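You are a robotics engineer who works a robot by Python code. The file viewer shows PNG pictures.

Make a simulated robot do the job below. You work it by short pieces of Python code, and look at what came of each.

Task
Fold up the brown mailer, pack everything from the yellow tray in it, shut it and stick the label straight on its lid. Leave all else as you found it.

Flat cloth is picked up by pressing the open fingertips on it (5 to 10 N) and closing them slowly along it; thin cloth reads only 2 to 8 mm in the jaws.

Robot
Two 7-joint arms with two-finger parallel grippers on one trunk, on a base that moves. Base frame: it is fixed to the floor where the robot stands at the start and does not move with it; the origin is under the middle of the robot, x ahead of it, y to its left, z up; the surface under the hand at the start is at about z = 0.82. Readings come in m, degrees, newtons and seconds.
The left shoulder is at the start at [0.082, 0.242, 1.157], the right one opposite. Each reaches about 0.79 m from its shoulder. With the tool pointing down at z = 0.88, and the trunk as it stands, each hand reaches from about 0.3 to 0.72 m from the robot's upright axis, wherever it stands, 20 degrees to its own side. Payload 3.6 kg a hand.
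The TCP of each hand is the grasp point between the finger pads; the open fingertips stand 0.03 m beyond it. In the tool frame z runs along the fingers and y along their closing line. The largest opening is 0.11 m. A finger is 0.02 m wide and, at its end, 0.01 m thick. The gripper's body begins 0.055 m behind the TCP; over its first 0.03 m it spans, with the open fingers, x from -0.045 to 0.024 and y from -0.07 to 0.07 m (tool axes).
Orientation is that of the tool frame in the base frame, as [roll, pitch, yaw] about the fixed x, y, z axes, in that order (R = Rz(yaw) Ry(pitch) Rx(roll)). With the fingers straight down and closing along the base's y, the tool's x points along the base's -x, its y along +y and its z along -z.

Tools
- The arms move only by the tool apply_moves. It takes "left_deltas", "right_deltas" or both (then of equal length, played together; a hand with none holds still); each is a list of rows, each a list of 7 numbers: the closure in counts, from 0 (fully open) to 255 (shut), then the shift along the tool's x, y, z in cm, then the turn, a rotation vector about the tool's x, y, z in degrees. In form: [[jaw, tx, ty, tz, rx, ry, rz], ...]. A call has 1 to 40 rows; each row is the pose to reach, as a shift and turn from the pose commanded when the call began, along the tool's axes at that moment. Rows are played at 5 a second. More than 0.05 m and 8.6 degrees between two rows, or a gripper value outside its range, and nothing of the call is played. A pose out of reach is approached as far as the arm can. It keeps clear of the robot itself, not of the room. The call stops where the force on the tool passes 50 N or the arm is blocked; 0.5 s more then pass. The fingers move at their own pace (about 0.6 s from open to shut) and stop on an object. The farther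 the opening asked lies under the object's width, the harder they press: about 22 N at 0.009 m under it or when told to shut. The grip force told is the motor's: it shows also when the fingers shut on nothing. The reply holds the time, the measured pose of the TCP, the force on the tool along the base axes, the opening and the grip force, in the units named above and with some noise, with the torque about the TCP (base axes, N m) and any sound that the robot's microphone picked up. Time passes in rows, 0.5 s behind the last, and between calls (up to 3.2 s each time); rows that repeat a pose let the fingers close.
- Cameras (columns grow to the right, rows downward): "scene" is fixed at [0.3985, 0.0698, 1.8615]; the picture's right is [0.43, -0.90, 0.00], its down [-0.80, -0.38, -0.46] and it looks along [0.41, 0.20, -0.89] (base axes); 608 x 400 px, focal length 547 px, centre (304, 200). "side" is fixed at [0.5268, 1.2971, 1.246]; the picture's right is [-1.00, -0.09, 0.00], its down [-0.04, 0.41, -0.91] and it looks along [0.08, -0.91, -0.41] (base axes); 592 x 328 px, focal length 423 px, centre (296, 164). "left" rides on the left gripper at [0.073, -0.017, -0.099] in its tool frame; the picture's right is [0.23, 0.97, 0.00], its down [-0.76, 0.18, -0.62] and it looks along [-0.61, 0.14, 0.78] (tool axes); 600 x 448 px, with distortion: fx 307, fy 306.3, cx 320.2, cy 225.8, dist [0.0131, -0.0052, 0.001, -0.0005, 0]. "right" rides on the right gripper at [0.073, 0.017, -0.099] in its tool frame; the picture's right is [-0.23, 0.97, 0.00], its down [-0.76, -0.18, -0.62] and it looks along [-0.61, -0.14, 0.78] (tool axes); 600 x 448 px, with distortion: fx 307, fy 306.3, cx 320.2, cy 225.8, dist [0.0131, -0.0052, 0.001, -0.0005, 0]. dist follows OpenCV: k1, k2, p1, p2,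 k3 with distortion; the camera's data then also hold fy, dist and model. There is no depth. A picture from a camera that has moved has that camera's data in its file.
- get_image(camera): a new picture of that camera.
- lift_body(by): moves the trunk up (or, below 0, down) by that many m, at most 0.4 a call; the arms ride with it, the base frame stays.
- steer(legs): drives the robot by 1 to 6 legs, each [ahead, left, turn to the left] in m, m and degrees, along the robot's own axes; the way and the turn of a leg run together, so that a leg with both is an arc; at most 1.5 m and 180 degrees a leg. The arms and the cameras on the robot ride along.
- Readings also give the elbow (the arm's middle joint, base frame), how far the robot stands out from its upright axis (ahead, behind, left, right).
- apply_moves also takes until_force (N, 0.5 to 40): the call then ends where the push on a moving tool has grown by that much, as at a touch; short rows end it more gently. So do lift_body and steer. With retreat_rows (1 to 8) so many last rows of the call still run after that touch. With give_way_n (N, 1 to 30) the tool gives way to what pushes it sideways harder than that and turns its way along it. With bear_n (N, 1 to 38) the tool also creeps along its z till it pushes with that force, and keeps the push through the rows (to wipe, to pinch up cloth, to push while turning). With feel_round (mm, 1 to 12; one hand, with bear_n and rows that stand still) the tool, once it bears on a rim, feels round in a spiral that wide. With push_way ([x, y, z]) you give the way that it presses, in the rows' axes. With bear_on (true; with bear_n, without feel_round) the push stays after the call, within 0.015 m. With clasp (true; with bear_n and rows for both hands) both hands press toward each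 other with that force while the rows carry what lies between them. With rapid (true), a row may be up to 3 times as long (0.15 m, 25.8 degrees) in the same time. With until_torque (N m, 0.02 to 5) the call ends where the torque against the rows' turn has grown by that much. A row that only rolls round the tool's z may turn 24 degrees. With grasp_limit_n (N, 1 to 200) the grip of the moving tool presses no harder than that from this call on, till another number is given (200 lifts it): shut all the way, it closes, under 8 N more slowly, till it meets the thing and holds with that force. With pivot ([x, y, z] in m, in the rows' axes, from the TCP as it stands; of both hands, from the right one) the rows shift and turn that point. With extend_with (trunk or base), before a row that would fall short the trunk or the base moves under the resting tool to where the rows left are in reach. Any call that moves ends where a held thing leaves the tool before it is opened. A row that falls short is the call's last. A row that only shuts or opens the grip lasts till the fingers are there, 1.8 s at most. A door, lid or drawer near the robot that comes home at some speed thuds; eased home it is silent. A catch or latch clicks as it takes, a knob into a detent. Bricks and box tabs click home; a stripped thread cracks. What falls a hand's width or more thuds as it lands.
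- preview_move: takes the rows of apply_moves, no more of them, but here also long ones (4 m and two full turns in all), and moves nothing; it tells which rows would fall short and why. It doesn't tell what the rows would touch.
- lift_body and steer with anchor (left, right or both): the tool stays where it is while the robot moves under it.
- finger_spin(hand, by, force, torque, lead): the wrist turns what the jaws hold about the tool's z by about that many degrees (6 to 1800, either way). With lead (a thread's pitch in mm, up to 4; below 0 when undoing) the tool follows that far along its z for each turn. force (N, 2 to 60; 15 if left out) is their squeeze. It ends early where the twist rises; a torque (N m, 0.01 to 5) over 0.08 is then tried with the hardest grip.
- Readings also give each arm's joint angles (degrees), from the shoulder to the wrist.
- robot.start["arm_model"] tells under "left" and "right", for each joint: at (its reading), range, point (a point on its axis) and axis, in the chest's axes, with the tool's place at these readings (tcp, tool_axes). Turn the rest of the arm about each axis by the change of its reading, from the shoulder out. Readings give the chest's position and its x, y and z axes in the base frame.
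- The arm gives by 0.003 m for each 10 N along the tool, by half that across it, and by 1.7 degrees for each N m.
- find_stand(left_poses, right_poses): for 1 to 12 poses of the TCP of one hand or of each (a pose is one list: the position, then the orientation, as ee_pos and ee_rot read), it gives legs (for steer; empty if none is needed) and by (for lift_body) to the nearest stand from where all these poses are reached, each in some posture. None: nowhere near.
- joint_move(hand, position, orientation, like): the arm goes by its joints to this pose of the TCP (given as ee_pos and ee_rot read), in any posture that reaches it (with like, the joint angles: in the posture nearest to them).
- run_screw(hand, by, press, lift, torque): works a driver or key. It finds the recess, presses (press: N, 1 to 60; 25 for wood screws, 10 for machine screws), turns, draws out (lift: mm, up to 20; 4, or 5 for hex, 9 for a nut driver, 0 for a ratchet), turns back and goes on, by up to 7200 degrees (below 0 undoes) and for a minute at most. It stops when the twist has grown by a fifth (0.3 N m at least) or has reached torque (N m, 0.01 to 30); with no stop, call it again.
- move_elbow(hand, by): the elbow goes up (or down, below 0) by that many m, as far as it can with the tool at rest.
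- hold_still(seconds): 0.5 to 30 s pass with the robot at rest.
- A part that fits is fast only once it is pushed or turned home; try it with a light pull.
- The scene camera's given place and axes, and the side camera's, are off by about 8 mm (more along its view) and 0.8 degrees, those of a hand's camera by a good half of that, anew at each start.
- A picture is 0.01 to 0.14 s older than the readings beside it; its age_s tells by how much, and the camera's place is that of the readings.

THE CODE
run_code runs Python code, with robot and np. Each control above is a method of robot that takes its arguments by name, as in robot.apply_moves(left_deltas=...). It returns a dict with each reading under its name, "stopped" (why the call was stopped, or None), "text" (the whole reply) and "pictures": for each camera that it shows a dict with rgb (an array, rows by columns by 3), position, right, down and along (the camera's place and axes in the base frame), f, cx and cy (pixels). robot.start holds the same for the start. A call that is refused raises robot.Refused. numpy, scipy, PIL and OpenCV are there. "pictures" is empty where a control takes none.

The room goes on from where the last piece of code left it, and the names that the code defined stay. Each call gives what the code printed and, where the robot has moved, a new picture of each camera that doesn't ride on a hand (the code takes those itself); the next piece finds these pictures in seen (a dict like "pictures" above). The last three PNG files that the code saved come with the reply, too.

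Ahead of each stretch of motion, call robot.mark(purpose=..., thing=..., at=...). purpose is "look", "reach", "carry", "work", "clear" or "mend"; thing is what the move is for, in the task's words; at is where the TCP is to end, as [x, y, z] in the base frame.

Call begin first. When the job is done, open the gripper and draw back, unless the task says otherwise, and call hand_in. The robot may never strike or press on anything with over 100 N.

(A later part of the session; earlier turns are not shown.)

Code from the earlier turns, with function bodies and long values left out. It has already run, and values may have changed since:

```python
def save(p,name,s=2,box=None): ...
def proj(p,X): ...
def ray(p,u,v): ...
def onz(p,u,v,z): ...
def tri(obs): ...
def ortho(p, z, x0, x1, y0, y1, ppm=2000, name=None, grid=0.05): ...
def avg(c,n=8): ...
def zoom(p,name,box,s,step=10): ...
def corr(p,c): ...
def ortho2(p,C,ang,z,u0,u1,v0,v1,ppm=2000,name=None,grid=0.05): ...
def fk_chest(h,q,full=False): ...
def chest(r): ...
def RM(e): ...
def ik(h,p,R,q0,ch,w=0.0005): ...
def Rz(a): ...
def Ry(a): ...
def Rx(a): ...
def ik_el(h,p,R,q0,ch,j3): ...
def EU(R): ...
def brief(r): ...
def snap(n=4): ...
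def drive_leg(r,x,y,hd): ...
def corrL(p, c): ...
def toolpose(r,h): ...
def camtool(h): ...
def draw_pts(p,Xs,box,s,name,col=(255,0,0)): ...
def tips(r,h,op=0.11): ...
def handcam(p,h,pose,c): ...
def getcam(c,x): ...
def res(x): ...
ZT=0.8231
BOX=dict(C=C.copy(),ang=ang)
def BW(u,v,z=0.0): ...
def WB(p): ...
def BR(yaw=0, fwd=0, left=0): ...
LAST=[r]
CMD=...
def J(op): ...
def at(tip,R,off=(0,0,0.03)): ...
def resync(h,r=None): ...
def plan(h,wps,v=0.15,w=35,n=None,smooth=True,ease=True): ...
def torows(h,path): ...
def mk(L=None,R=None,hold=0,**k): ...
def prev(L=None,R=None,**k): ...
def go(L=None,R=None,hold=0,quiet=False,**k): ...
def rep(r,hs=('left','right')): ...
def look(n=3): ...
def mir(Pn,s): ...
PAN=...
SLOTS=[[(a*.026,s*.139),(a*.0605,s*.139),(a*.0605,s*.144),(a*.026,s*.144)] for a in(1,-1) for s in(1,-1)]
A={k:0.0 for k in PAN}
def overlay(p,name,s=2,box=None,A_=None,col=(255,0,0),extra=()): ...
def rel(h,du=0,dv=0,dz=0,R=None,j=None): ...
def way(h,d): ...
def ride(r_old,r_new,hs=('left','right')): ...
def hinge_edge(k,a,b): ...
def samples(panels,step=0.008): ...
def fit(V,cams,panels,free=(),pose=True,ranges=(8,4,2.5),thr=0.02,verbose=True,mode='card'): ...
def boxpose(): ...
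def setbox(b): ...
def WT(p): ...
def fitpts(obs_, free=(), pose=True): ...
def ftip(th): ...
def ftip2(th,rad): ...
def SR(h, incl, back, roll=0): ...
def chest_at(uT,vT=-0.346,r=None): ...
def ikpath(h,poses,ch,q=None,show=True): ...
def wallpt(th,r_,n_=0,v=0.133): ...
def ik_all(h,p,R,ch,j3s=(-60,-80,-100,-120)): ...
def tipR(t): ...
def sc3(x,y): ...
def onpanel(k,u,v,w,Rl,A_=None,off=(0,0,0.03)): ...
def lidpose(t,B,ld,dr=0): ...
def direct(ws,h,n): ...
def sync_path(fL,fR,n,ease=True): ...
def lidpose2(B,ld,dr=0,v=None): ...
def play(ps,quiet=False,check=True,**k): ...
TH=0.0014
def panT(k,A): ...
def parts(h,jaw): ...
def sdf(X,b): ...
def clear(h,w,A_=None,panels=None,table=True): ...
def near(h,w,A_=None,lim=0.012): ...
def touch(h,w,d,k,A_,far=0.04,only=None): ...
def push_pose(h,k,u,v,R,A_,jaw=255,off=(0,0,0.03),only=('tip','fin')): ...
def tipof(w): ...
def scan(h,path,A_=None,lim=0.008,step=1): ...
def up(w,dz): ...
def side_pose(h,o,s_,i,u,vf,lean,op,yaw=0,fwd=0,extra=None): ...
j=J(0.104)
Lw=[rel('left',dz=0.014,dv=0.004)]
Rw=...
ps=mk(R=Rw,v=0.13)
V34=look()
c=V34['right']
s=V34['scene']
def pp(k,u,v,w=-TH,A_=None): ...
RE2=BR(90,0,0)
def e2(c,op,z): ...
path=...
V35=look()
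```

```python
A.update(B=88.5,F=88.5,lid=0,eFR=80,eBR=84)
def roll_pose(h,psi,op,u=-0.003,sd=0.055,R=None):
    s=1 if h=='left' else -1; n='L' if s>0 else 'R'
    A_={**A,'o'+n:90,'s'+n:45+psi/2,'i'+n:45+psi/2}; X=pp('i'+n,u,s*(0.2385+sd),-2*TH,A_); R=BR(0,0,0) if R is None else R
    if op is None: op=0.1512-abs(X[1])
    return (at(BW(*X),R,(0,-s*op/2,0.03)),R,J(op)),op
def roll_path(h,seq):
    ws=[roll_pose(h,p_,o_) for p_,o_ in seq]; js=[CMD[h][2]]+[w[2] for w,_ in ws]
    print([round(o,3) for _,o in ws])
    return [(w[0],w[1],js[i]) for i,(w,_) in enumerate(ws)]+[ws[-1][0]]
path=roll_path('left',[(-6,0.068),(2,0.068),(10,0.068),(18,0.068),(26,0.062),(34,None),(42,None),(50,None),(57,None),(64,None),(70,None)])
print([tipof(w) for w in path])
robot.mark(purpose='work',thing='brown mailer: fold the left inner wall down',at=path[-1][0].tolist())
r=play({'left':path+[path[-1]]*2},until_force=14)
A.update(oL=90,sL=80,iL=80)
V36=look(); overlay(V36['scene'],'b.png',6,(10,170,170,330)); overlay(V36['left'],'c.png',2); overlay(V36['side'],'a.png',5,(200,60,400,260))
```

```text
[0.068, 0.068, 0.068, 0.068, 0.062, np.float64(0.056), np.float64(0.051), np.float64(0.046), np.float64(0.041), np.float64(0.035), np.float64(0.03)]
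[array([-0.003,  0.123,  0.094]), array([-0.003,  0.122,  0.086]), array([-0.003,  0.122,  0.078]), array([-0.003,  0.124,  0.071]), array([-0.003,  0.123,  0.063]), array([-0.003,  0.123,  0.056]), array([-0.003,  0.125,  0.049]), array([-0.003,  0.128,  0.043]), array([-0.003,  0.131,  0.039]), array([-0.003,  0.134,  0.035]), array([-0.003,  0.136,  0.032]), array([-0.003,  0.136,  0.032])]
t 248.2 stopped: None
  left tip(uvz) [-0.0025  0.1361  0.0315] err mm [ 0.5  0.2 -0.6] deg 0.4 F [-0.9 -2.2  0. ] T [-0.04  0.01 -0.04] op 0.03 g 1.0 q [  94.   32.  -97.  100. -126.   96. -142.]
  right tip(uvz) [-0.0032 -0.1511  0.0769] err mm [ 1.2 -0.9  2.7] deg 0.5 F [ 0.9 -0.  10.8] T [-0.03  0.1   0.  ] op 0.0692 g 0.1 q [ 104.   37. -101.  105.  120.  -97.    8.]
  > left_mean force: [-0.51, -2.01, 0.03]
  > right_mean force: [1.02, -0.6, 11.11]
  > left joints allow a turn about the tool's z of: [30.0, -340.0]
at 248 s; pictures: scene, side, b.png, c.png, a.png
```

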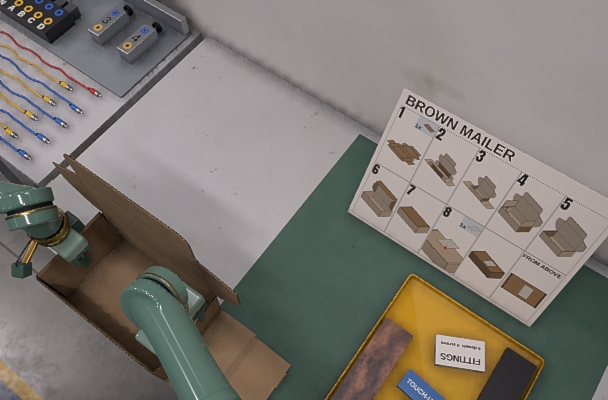

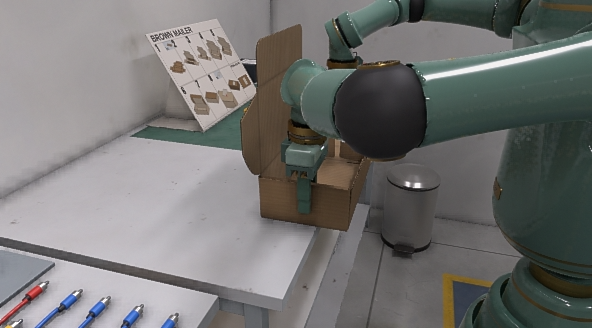

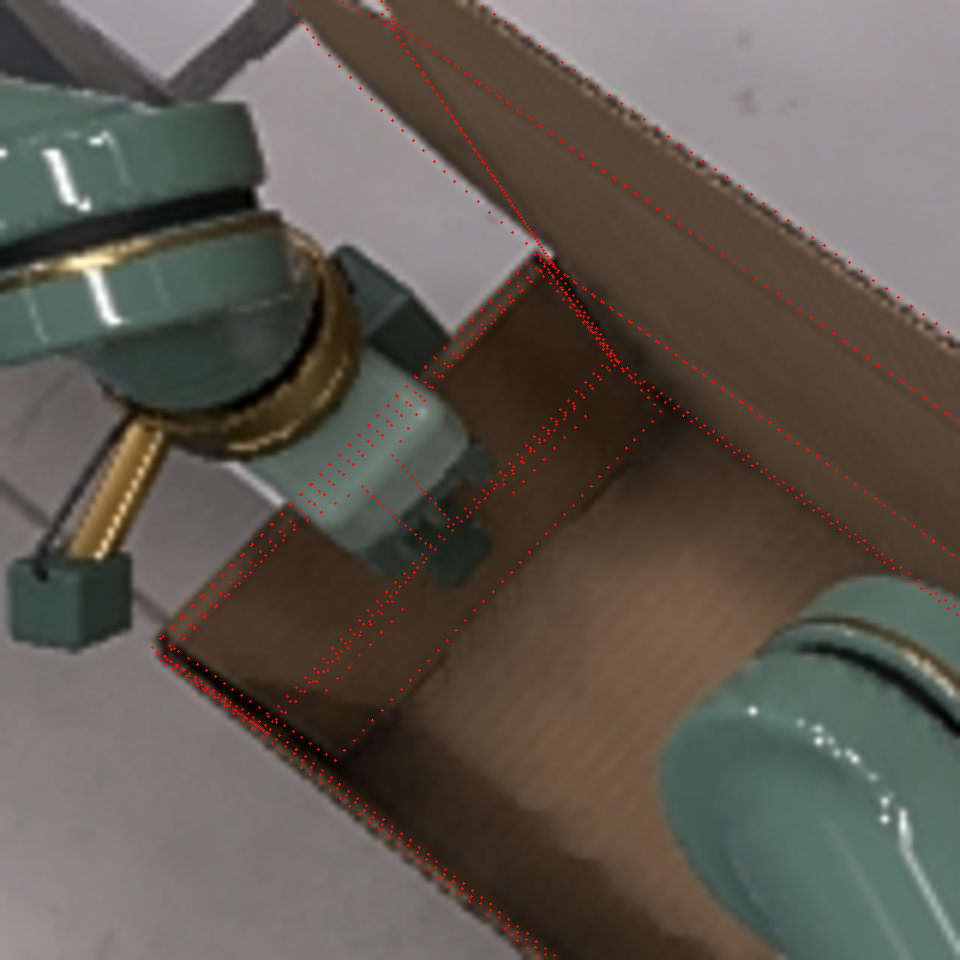

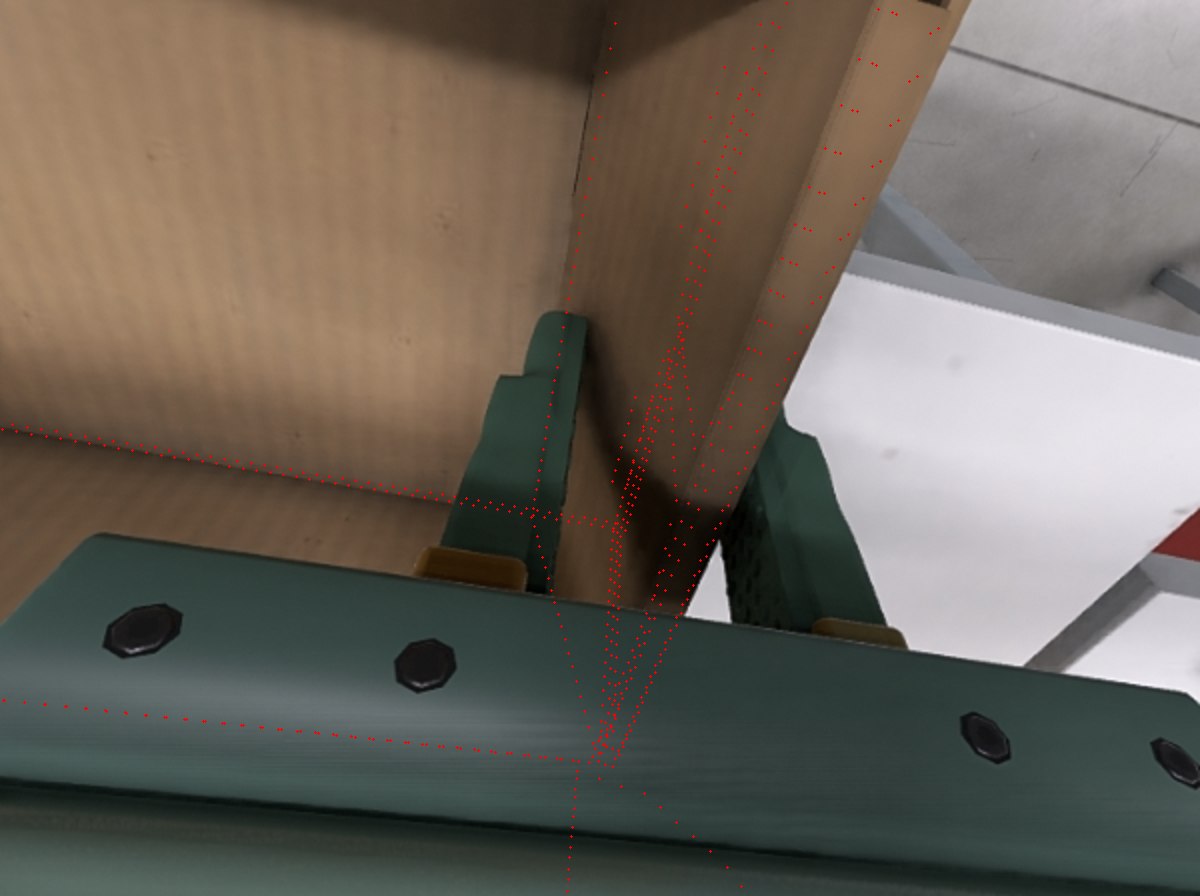

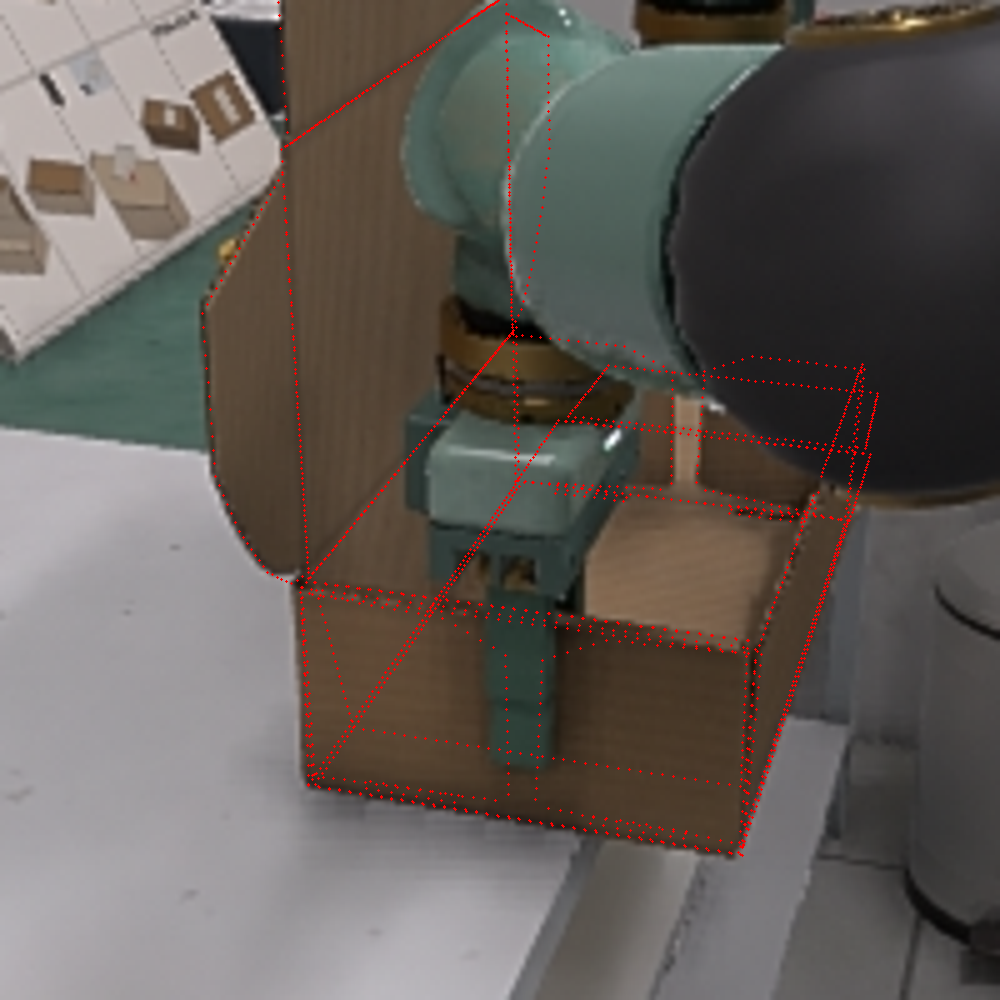

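```python
import inspect
print(BOX, A)
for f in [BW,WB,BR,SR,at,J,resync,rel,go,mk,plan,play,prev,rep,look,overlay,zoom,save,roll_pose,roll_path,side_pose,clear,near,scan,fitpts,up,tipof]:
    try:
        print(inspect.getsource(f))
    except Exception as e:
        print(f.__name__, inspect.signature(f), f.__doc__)
P=look()
print(P.keys())
```

```text
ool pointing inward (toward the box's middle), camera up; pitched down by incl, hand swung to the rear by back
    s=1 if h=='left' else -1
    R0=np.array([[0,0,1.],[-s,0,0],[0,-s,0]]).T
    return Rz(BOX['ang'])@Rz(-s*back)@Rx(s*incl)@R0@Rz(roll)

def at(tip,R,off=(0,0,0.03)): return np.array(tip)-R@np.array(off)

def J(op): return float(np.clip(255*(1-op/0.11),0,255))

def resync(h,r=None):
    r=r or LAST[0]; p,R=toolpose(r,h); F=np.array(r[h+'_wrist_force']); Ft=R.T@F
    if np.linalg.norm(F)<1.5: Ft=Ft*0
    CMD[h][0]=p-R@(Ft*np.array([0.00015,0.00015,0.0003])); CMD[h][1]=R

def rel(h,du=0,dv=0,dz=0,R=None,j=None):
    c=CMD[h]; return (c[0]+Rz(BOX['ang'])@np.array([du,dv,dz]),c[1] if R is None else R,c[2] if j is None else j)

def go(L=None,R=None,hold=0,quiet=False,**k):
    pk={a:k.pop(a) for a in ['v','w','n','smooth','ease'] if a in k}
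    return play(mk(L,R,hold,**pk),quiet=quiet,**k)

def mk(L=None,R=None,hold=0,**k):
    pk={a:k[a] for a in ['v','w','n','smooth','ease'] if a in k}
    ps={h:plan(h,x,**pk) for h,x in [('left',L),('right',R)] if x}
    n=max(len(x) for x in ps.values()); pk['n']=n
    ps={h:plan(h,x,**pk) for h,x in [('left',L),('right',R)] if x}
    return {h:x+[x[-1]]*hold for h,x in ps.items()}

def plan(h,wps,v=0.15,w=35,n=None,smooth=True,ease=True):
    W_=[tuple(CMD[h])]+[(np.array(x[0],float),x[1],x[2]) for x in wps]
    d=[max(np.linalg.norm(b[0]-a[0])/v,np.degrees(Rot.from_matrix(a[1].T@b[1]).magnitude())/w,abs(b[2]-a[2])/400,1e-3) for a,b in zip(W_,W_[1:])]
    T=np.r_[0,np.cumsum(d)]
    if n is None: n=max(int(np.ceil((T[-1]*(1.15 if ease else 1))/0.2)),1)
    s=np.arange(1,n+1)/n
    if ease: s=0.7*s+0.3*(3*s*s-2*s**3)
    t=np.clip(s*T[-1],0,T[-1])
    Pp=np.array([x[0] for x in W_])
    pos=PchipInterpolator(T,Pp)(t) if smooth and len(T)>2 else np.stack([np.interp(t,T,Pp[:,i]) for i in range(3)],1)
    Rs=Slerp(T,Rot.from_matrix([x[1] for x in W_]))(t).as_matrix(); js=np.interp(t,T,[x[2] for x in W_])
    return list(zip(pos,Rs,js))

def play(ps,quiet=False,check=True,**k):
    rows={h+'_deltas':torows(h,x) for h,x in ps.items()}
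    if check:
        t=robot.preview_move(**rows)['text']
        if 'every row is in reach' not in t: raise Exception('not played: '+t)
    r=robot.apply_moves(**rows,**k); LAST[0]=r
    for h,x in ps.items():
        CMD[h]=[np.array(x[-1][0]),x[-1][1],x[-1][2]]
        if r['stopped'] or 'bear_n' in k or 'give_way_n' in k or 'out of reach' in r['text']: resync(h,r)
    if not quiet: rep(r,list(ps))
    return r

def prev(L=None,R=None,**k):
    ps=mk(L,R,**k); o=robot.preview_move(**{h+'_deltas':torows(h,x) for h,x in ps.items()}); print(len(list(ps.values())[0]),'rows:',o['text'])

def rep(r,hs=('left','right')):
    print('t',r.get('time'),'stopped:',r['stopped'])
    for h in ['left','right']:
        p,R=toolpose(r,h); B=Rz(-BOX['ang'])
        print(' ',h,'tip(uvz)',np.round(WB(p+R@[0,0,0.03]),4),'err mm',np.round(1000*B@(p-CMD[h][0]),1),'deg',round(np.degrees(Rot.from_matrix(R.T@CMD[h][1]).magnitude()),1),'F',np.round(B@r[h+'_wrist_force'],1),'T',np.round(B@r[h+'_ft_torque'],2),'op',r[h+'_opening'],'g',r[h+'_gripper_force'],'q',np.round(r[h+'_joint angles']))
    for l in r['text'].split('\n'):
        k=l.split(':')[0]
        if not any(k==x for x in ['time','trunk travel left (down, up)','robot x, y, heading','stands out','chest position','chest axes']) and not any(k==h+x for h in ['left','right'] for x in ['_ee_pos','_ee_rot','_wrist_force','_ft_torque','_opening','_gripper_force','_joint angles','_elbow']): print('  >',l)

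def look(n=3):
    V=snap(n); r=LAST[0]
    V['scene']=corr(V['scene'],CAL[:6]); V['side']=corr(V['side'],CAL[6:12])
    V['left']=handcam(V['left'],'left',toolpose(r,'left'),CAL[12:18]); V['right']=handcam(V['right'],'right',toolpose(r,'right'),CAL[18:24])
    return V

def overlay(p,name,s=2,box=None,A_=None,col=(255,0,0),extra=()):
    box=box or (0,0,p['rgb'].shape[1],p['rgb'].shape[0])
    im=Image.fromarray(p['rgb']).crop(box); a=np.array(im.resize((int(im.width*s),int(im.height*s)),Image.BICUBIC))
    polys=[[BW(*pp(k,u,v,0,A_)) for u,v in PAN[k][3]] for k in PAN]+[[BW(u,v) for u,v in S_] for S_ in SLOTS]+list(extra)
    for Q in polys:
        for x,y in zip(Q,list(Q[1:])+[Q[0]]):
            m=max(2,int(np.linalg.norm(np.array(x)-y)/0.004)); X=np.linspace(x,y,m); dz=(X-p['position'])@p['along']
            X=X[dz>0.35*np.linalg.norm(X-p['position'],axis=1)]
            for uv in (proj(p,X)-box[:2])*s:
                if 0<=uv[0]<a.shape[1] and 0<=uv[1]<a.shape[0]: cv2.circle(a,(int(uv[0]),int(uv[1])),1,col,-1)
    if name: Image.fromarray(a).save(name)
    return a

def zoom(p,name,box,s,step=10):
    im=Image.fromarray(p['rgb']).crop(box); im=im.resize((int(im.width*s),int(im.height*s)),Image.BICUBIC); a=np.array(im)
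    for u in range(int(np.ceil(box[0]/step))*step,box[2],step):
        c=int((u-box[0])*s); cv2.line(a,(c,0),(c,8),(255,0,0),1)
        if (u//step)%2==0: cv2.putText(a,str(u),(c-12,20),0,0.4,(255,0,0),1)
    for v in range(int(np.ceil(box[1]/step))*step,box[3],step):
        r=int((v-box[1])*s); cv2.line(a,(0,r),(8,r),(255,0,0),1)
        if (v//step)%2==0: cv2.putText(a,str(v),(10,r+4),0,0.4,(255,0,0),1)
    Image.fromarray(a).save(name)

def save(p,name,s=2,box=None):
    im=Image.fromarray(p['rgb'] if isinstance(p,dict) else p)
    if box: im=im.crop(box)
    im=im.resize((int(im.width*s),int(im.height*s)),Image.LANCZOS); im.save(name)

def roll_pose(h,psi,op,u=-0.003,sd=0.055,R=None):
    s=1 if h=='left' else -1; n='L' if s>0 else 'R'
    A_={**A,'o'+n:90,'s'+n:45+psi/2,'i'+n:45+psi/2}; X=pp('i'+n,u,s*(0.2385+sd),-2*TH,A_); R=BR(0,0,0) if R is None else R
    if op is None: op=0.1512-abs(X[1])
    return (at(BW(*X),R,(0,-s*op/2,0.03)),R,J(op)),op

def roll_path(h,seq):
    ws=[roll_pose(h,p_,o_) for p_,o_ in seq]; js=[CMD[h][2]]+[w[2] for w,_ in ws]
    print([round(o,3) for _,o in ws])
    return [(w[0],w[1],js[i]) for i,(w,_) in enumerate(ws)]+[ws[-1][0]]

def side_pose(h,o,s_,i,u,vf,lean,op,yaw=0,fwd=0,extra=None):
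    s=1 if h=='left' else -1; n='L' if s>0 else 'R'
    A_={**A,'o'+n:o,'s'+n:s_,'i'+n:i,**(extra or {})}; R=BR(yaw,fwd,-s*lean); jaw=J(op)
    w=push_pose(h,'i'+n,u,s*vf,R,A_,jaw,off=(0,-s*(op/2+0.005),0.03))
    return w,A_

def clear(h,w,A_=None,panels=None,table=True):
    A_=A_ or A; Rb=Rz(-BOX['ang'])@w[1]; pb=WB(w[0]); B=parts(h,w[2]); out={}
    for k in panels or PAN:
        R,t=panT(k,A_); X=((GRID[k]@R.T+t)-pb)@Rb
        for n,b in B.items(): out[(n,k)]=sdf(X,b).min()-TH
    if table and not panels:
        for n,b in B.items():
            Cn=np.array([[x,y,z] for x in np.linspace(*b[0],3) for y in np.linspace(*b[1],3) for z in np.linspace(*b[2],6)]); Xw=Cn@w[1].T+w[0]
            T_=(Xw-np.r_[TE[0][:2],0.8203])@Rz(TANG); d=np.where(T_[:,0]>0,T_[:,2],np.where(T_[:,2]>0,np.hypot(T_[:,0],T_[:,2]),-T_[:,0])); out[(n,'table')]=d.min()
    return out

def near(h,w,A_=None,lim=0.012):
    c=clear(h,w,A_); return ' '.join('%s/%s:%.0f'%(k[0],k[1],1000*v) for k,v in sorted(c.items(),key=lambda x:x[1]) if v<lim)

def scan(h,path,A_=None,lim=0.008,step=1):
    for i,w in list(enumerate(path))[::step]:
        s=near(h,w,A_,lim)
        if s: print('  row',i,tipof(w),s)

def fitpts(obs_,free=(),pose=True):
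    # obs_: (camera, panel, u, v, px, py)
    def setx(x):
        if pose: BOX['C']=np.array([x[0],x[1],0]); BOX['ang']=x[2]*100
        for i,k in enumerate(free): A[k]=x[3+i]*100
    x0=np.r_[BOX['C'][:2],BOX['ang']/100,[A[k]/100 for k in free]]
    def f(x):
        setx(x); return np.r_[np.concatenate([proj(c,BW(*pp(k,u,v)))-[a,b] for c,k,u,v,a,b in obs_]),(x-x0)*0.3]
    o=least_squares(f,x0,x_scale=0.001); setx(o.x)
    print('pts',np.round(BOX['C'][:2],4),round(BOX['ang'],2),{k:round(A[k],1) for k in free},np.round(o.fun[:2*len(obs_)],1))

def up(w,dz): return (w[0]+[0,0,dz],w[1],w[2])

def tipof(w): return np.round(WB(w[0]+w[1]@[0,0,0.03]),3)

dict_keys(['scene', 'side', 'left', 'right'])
at 248 s; pictures: none, as the robot has not moved
```

```python
print(BOX); print({k:round(v,1) for k,v in A.items()})
for k,v in PAN.items(): print(k,v)
save(P['scene'],'a.png',2); overlay(P['left'],'b.png',2); overlay(P['right'],'c.png',2)
```

```text
{'C': array([0.54424605, 0.49837887, 0.        ]), 'ang': np.float64(-10.882413854917695)}
{'base': 0, 'F': 88.5, 'B': 88.5, 'lid': 0, 'tuck': 0.0, 'eFL': 90, 'eBL': 90, 'oL': 90, 'sL': 80, 'iL': 80, 'dL': 0.0, 'eFR': 80, 'eBR': 84, 'oR': 0.0, 'sR': 0.0, 'iR': 0.0, 'dR': 0.0}
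base (None, None, None, [(-0.082, -0.148), (0.082, -0.148), (0.082, 0.148), (-0.082, 0.148)])
F ('base', (-0.082, 0), (0, 1), [(-0.082, -0.145), (-0.164, -0.145), (-0.164, -0.01), (-0.154, 0), (-0.164, 0.01), (-0.164, 0.145), (-0.082, 0.145)])
B ('base', (0.082, 0), (0, -1), [(0.082, -0.145), (0.165, -0.145), (0.165, 0.145), (0.082, 0.145)])
lid ('B', (0.165, 0), (0, -1), [(0.165, -0.138), (0.324, -0.138), (0.324, 0.138), (0.165, 0.138)])
tuck ('lid', (0.324, 0), (0, -1), [(0.324, -0.132), (0.38, -0.132), (0.393, -0.126), (0.399, -0.113), (0.399, 0.113), (0.393, 0.126), (0.38, 0.132), (0.324, 0.132)])
eFL ('F', (0, 0.145), (1, 0), [(-0.0848, 0.145), (-0.0848, 0.217), (-0.088, 0.222), (-0.146, 0.222), (-0.158, 0.199), (-0.162, 0.145)])
eBL ('B', (0, 0.145), (1, 0), [(0.0848, 0.145), (0.0848, 0.217), (0.088, 0.222), (0.146, 0.222), (0.158, 0.199), (0.162, 0.145)])
oL ('base', (0, 0.148), (1, 0), [(-0.0825, 0.148), (-0.0825, 0.2315), (0.0825, 0.2315), (0.0825, 0.148)])
sL ('oL', (0, 0.2315), (1, 0), [(-0.079, 0.2315), (-0.079, 0.2385), (0.079, 0.2385), (0.079, 0.2315)])
iL ('sL', (0, 0.2385), (1, 0), [(-0.079, 0.2385), (-0.0758, 0.319), (0.0758, 0.319), (0.079, 0.2385)])
dL ('lid', (0, 0.138), (1, 0), [(0.1675, 0.138), (0.171, 0.155), (0.185, 0.175), (0.21, 0.196), (0.236, 0.211), (0.291, 0.211), (0.316, 0.138)])
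eFR ('F', (0, -0.145), (-1, 0), [(-0.0848, -0.145), (-0.0848, -0.217), (-0.088, -0.222), (-0.146, -0.222), (-0.158, -0.199), (-0.162, -0.145)])
eBR ('B', (0, -0.145), (-1, 0), [(0.0848, -0.145), (0.0848, -0.217), (0.088, -0.222), (0.146, -0.222), (0.158, -0.199), (0.162, -0.145)])
oR ('base', (0, -0.148), (-1, 0), [(-0.0825, -0.148), (-0.0825, -0.2315), (0.0825, -0.2315), (0.0825, -0.148)])
sR ('oR', (0, -0.2315), (-1, 0), [(-0.079, -0.2315), (-0.079, -0.2385), (0.079, -0.2385), (0.079, -0.2315)])
iR ('sR', (0, -0.2385), (-1, 0), [(-0.079, -0.2385), (-0.0758, -0.319), (0.0758, -0.319), (0.079, -0.2385)])
dR ('lid', (0, -0.138), (-1, 0), [(0.1675, -0.138), (0.171, -0.155), (0.185, -0.175), (0.21, -0.196), (0.236, -0.211), (0.291, -0.211), (0.316, -0.138)])
at 248 s; pictures: a.png, b.png, c.png
```

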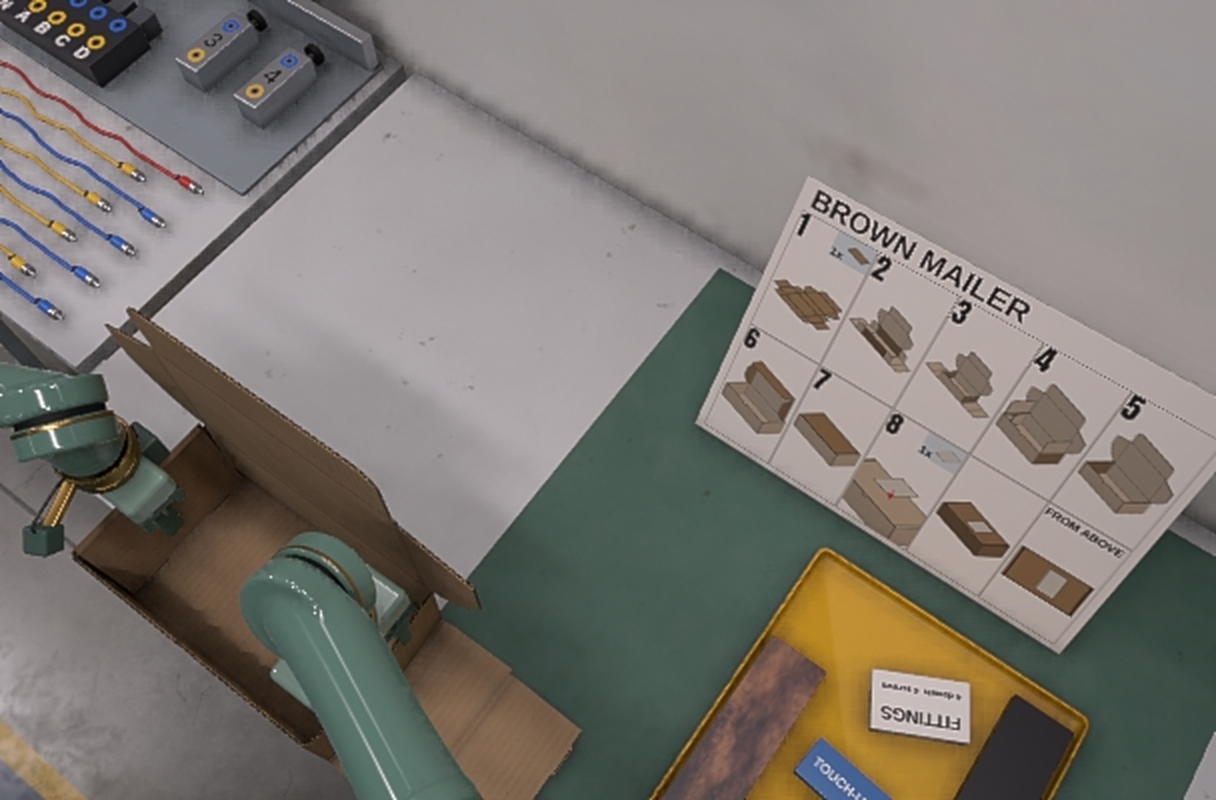

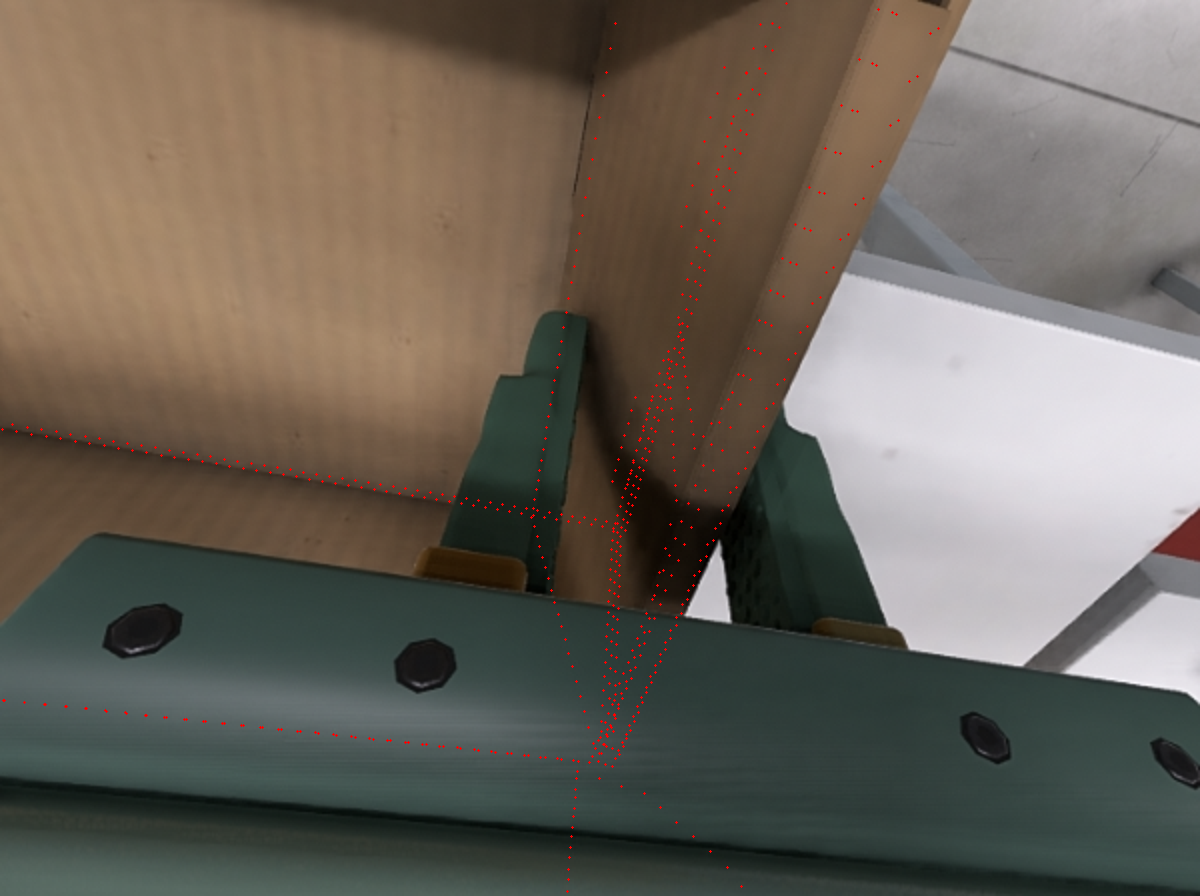

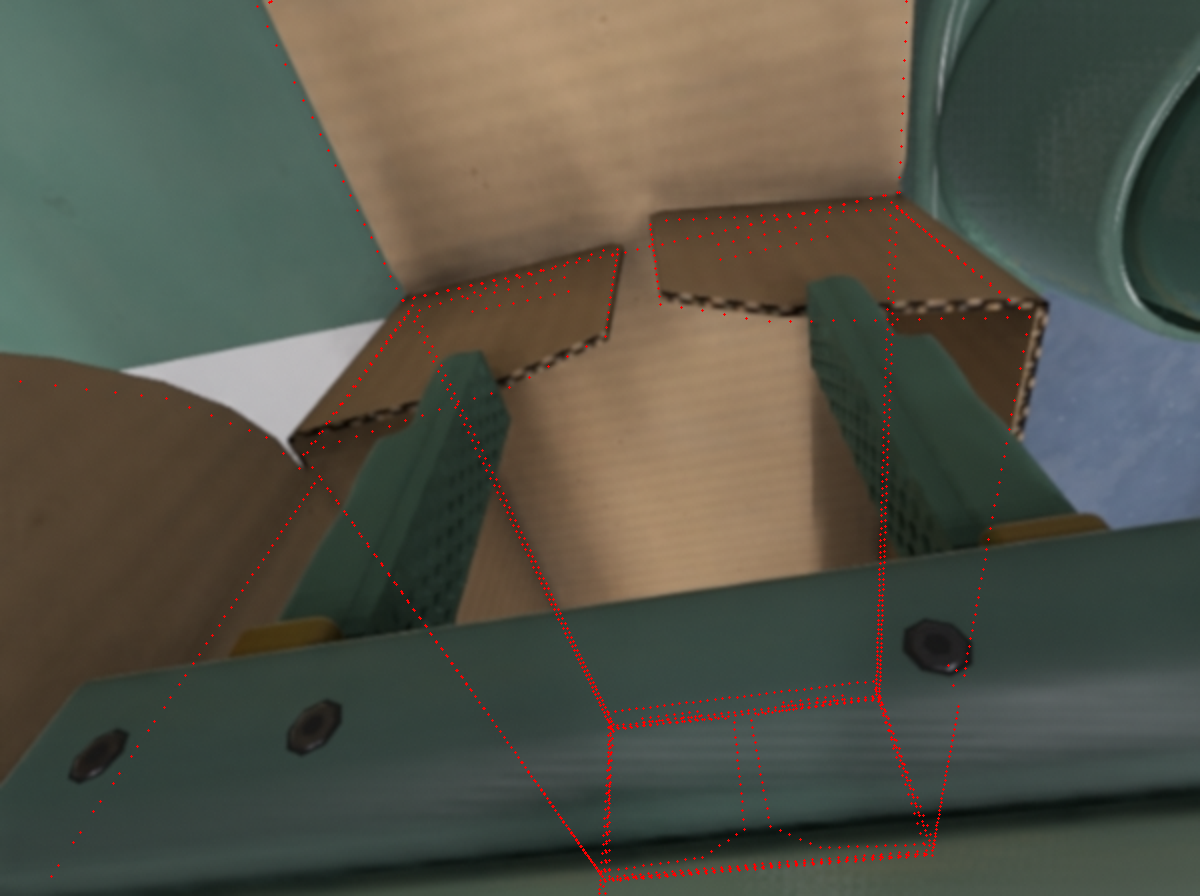

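```python
R0=BR(0,0,0)
wl=[(at(BW(-0.003,0.1400,0.031),R0),R0,J(0.026)),(at(BW(-0.003,0.1430,0.030),R0),R0,J(0.018)),(at(BW(-0.003,0.1445,0.030),R0),R0,J(0.010)),(at(BW(-0.003,0.1445,0.030),R0),R0,255)]
robot.mark(purpose='work',thing='left inner wall of the mailer',at=list(wl[-1][0]))
r=go(L=wl,n=6,hold=1,ease=False)
P=look(); overlay(P['left'],'b.png',2); save(P['side'],'a.png',2)
```

```text
t 249.9 stopped: None
  left tip(uvz) [-0.0021  0.1428  0.0302] err mm [ 0.9 -1.2  0.2] deg 1.0 F [ 0.3 -2.6  4.5] T [-0.55 -0.13  0.05] op 0.0161 g 19.1 q [  94.   34.  -97.  100. -126.   96. -143.]
  right tip(uvz) [-0.0035 -0.1502  0.0775] err mm [ 0.8 -0.1  3.3] deg 0.5 F [ 1.  -0.1  9.8] T [-0.01  0.06  0.01] op 0.0695 g 0.1 q [ 104.   37. -101.  105.  119.  -96.    8.]
  > left_mean force: [-0.63, -3.54, 4.85]
  > right_mean force: [-0.15, -0.64, 10.49]
  > left joints allow a turn about the tool's z of: [30.0, -340.0]
at 250 s; pictures: scene, side, b.png, a.png
```

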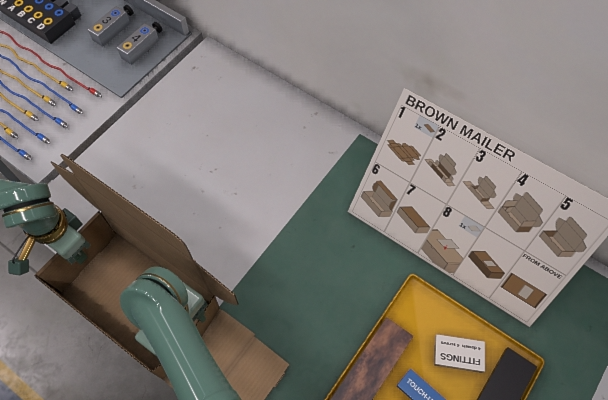

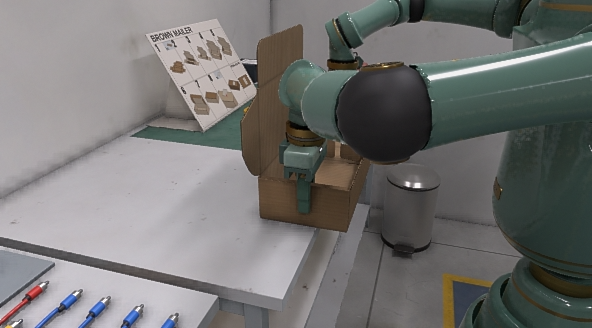

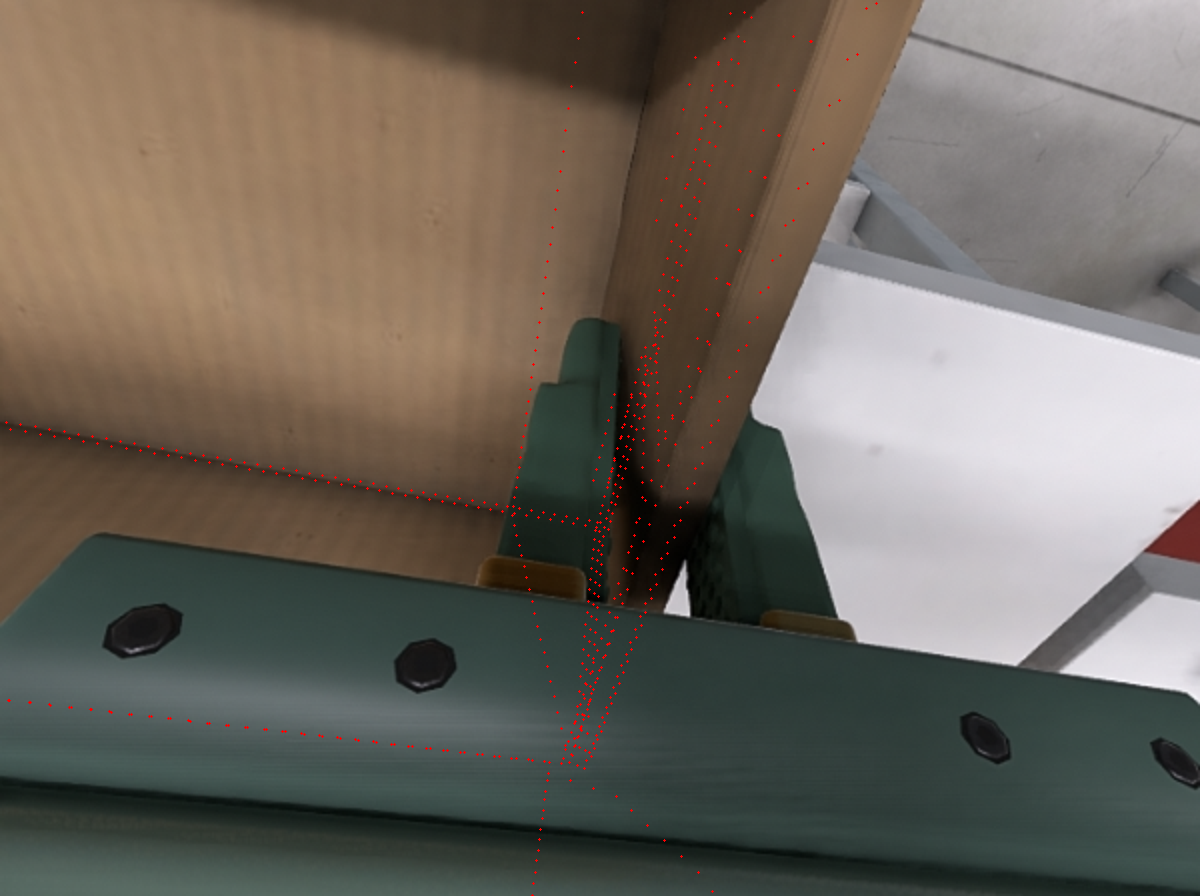

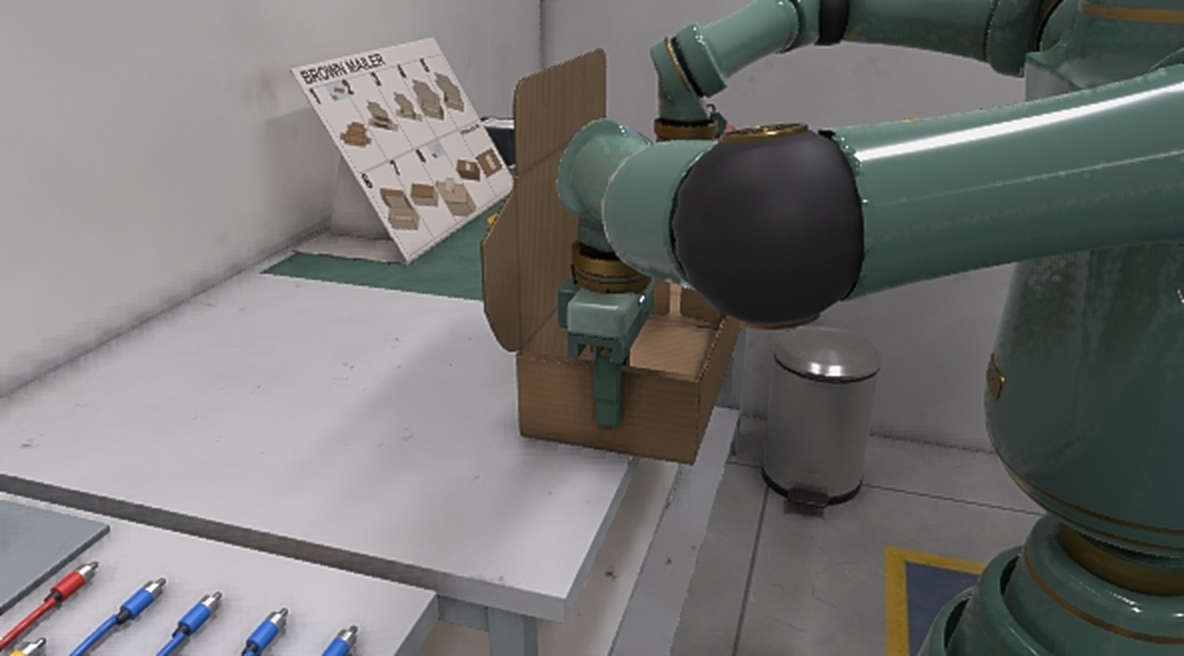

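```python
P=look(6)
zoom(P['left'],'a.png',(270,0,390,170),6)
im=P['left']['rgb'].astype(float); im=np.clip((im/255)**0.6*300-30,0,255).astype(np.uint8)
zoom({'rgb':im},'b.png',(280,0,360,130),8)
zoom(P['scene'],'c.png',(20,190,150,310),8)
print(SLOTS)
print(LAST[0]['text'])
```

```text
[[(0.026, 0.139), (0.0605, 0.139), (0.0605, 0.144), (0.026, 0.144)], [(0.026, -0.139), (0.0605, -0.139), (0.0605, -0.144), (0.026, -0.144)], [(-0.026, 0.139), (-0.0605, 0.139), (-0.0605, 0.144), (-0.026, 0.144)], [(-0.026, -0.139), (-0.0605, -0.139), (-0.0605, -0.144), (-0.026, -0.144)]]
time: 249.9
left_ee_pos: [0.5692, 0.6395, 0.8833]
left_ee_rot: [-179.1, 0.1, 168.7]
left_wrist_force: [-0.2, -2.6, 4.5]
left_mean force: [-0.63, -3.54, 4.85]
left_ft_torque: [-0.56, -0.02, 0.05]
left_opening: 0.0161
left_gripper_force: 19.1
left_joint angles: [93.7, 33.7, -96.9, 100.1, -125.6, 95.7, -143.4]
left_elbow: [0.4757, 0.9107, 1.1229]
right_ee_pos: [0.5123, 0.3517, 0.9306]
right_ee_rot: [-179.7, -0.3, -100.7]
right_wrist_force: [1.0, -0.3, 9.8]
right_mean force: [-0.15, -0.64, 10.49]
right_ft_torque: [0.0, 0.06, 0.01]
right_opening: 0.0695
right_gripper_force: 0.1
right_joint angles: [103.6, 37.1, -101.4, 105.0, 119.3, -96.5, 8.0]
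right_elbow: [0.3386, 0.1266, 1.1701]
left joints allow a turn about the tool's z of: [30.0, -340.0]
trunk travel left (down, up): [-0.272, 0.491]
robot x, y, heading: [0.0617, 0.5868, -9.7]
stands out: [0.55, 0.295, 0.456, 0.474]
chest position: [0.1225, 0.5761, 1.1602]
chest axes: [[0.971, -0.1657, -0.1722], [0.1683, 0.9857, 0.0002], [0.1697, -0.0291, 0.9851]]
at 250 s; pictures: a.png, b.png, c.png
```

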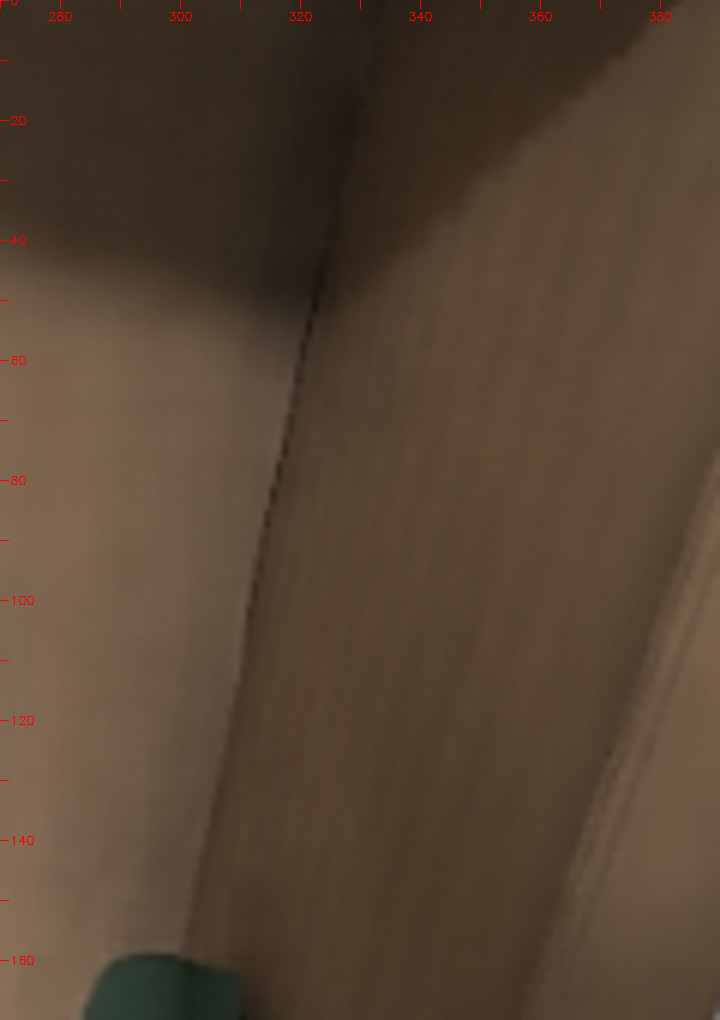

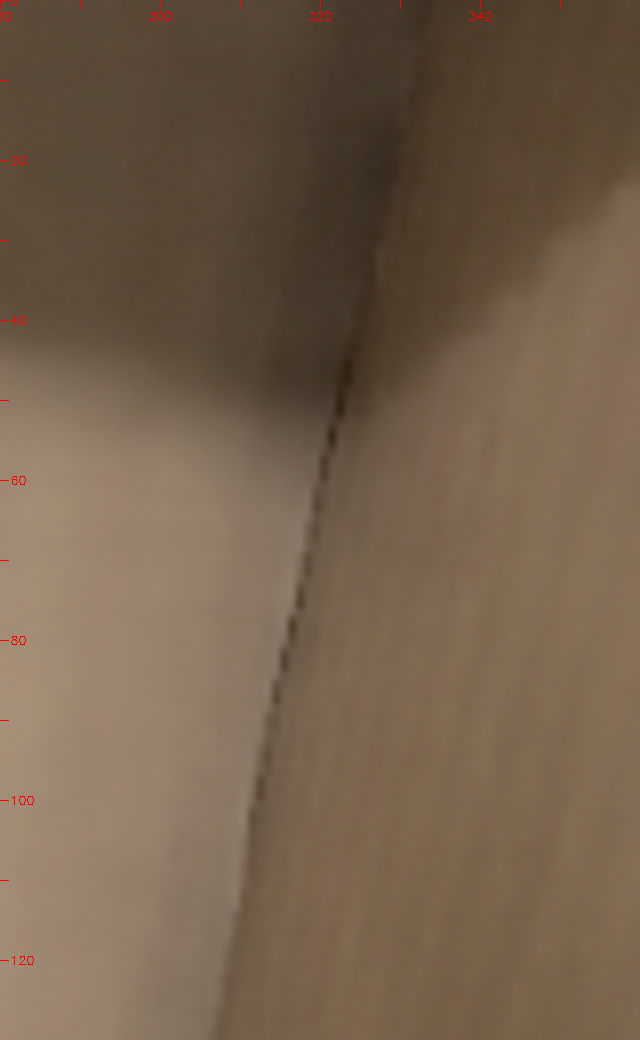

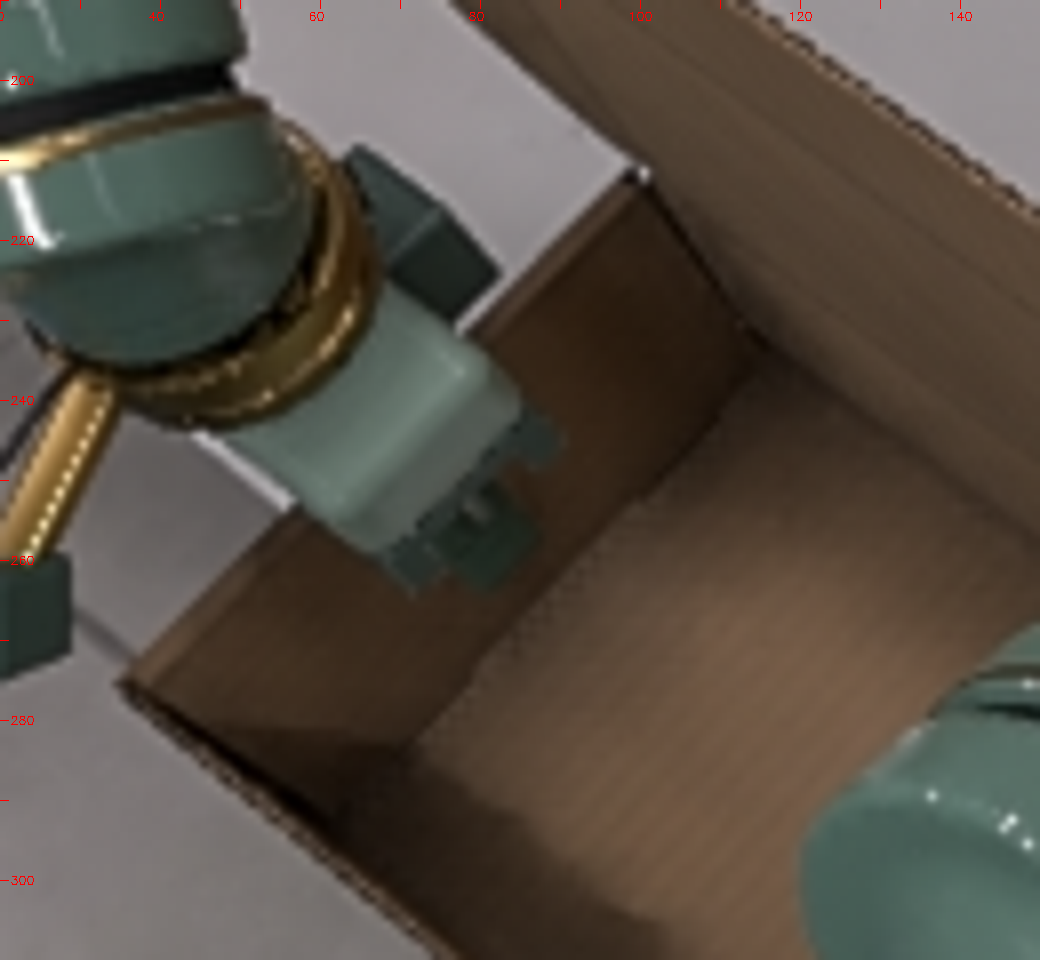

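```python
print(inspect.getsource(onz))
for px in [(323,47),(316.5,78),(311,103),(305,137),(301,157),(329,15)]:
    print(px,np.round(WB(onz(P['left'],px,ZT)),4),np.round(WB(onz(P['left'],px,ZT+0.003)),4))
print('cam',WB(P['left']['position']))
save(P['left'],'a.png',3,(300,0,520,330))
zoom(P['left'],'b.png',(380,0,480,100),8)
```

```text
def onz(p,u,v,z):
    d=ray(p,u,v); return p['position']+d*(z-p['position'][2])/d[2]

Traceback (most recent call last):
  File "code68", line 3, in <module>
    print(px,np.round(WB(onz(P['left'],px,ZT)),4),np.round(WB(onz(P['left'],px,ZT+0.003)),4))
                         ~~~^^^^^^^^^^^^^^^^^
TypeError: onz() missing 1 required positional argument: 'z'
at 250 s; pictures: none, as the robot has not moved
```

```python
for px in [(323,47),(316.5,78),(311,103),(305,137),(301,157),(329,15)]:
    print(px,np.round(WB(onz(P['left'],*px,ZT)),4),np.round(WB(onz(P['left'],*px,ZT+0.003)),4))
print('cam',WB(P['left']['position']))
save(P['left'],'a.png',3,(300,0,520,330))
zoom(P['left'],'b.png',(380,0,480,100),8)
for px in [(417,2),(459,2),(400,60),(436,60),(370,140),(397,140)]:
    print(px,np.round(WB(onz(P['left'],*px,ZT+0.0835)),4))
```

```text
(323, 47) [-0.0517  0.1303  0.    ] [-0.0521  0.1302  0.003 ]
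(316.5, 78) [-0.0389  0.1302  0.    ] [-0.0396  0.1301  0.003 ]
(311, 103) [-0.0274  0.13    0.    ] [-0.0283  0.1299  0.003 ]
(305, 137) [-0.0101  0.1305  0.    ] [-0.0113  0.1304  0.003 ]
(301, 157) [0.0014 0.1305 0.    ] [0.     0.1304 0.003 ]
(329, 15) [-0.0634  0.13    0.    ] [-0.0636  0.13    0.003 ]
cam [-0.07250795  0.12622601  0.1535284 ]
(417, 2) [-0.0739  0.1432  0.0835]
(459, 2) [-0.0756  0.1507  0.0835]
(400, 60) [-0.0643  0.1438  0.0835]
(436, 60) [-0.0659  0.1508  0.0835]
(370, 140) [-0.0468  0.1433  0.0835]
(397, 140) [-0.0483  0.1495  0.0835]
at 250 s; pictures: a.png, b.png
```

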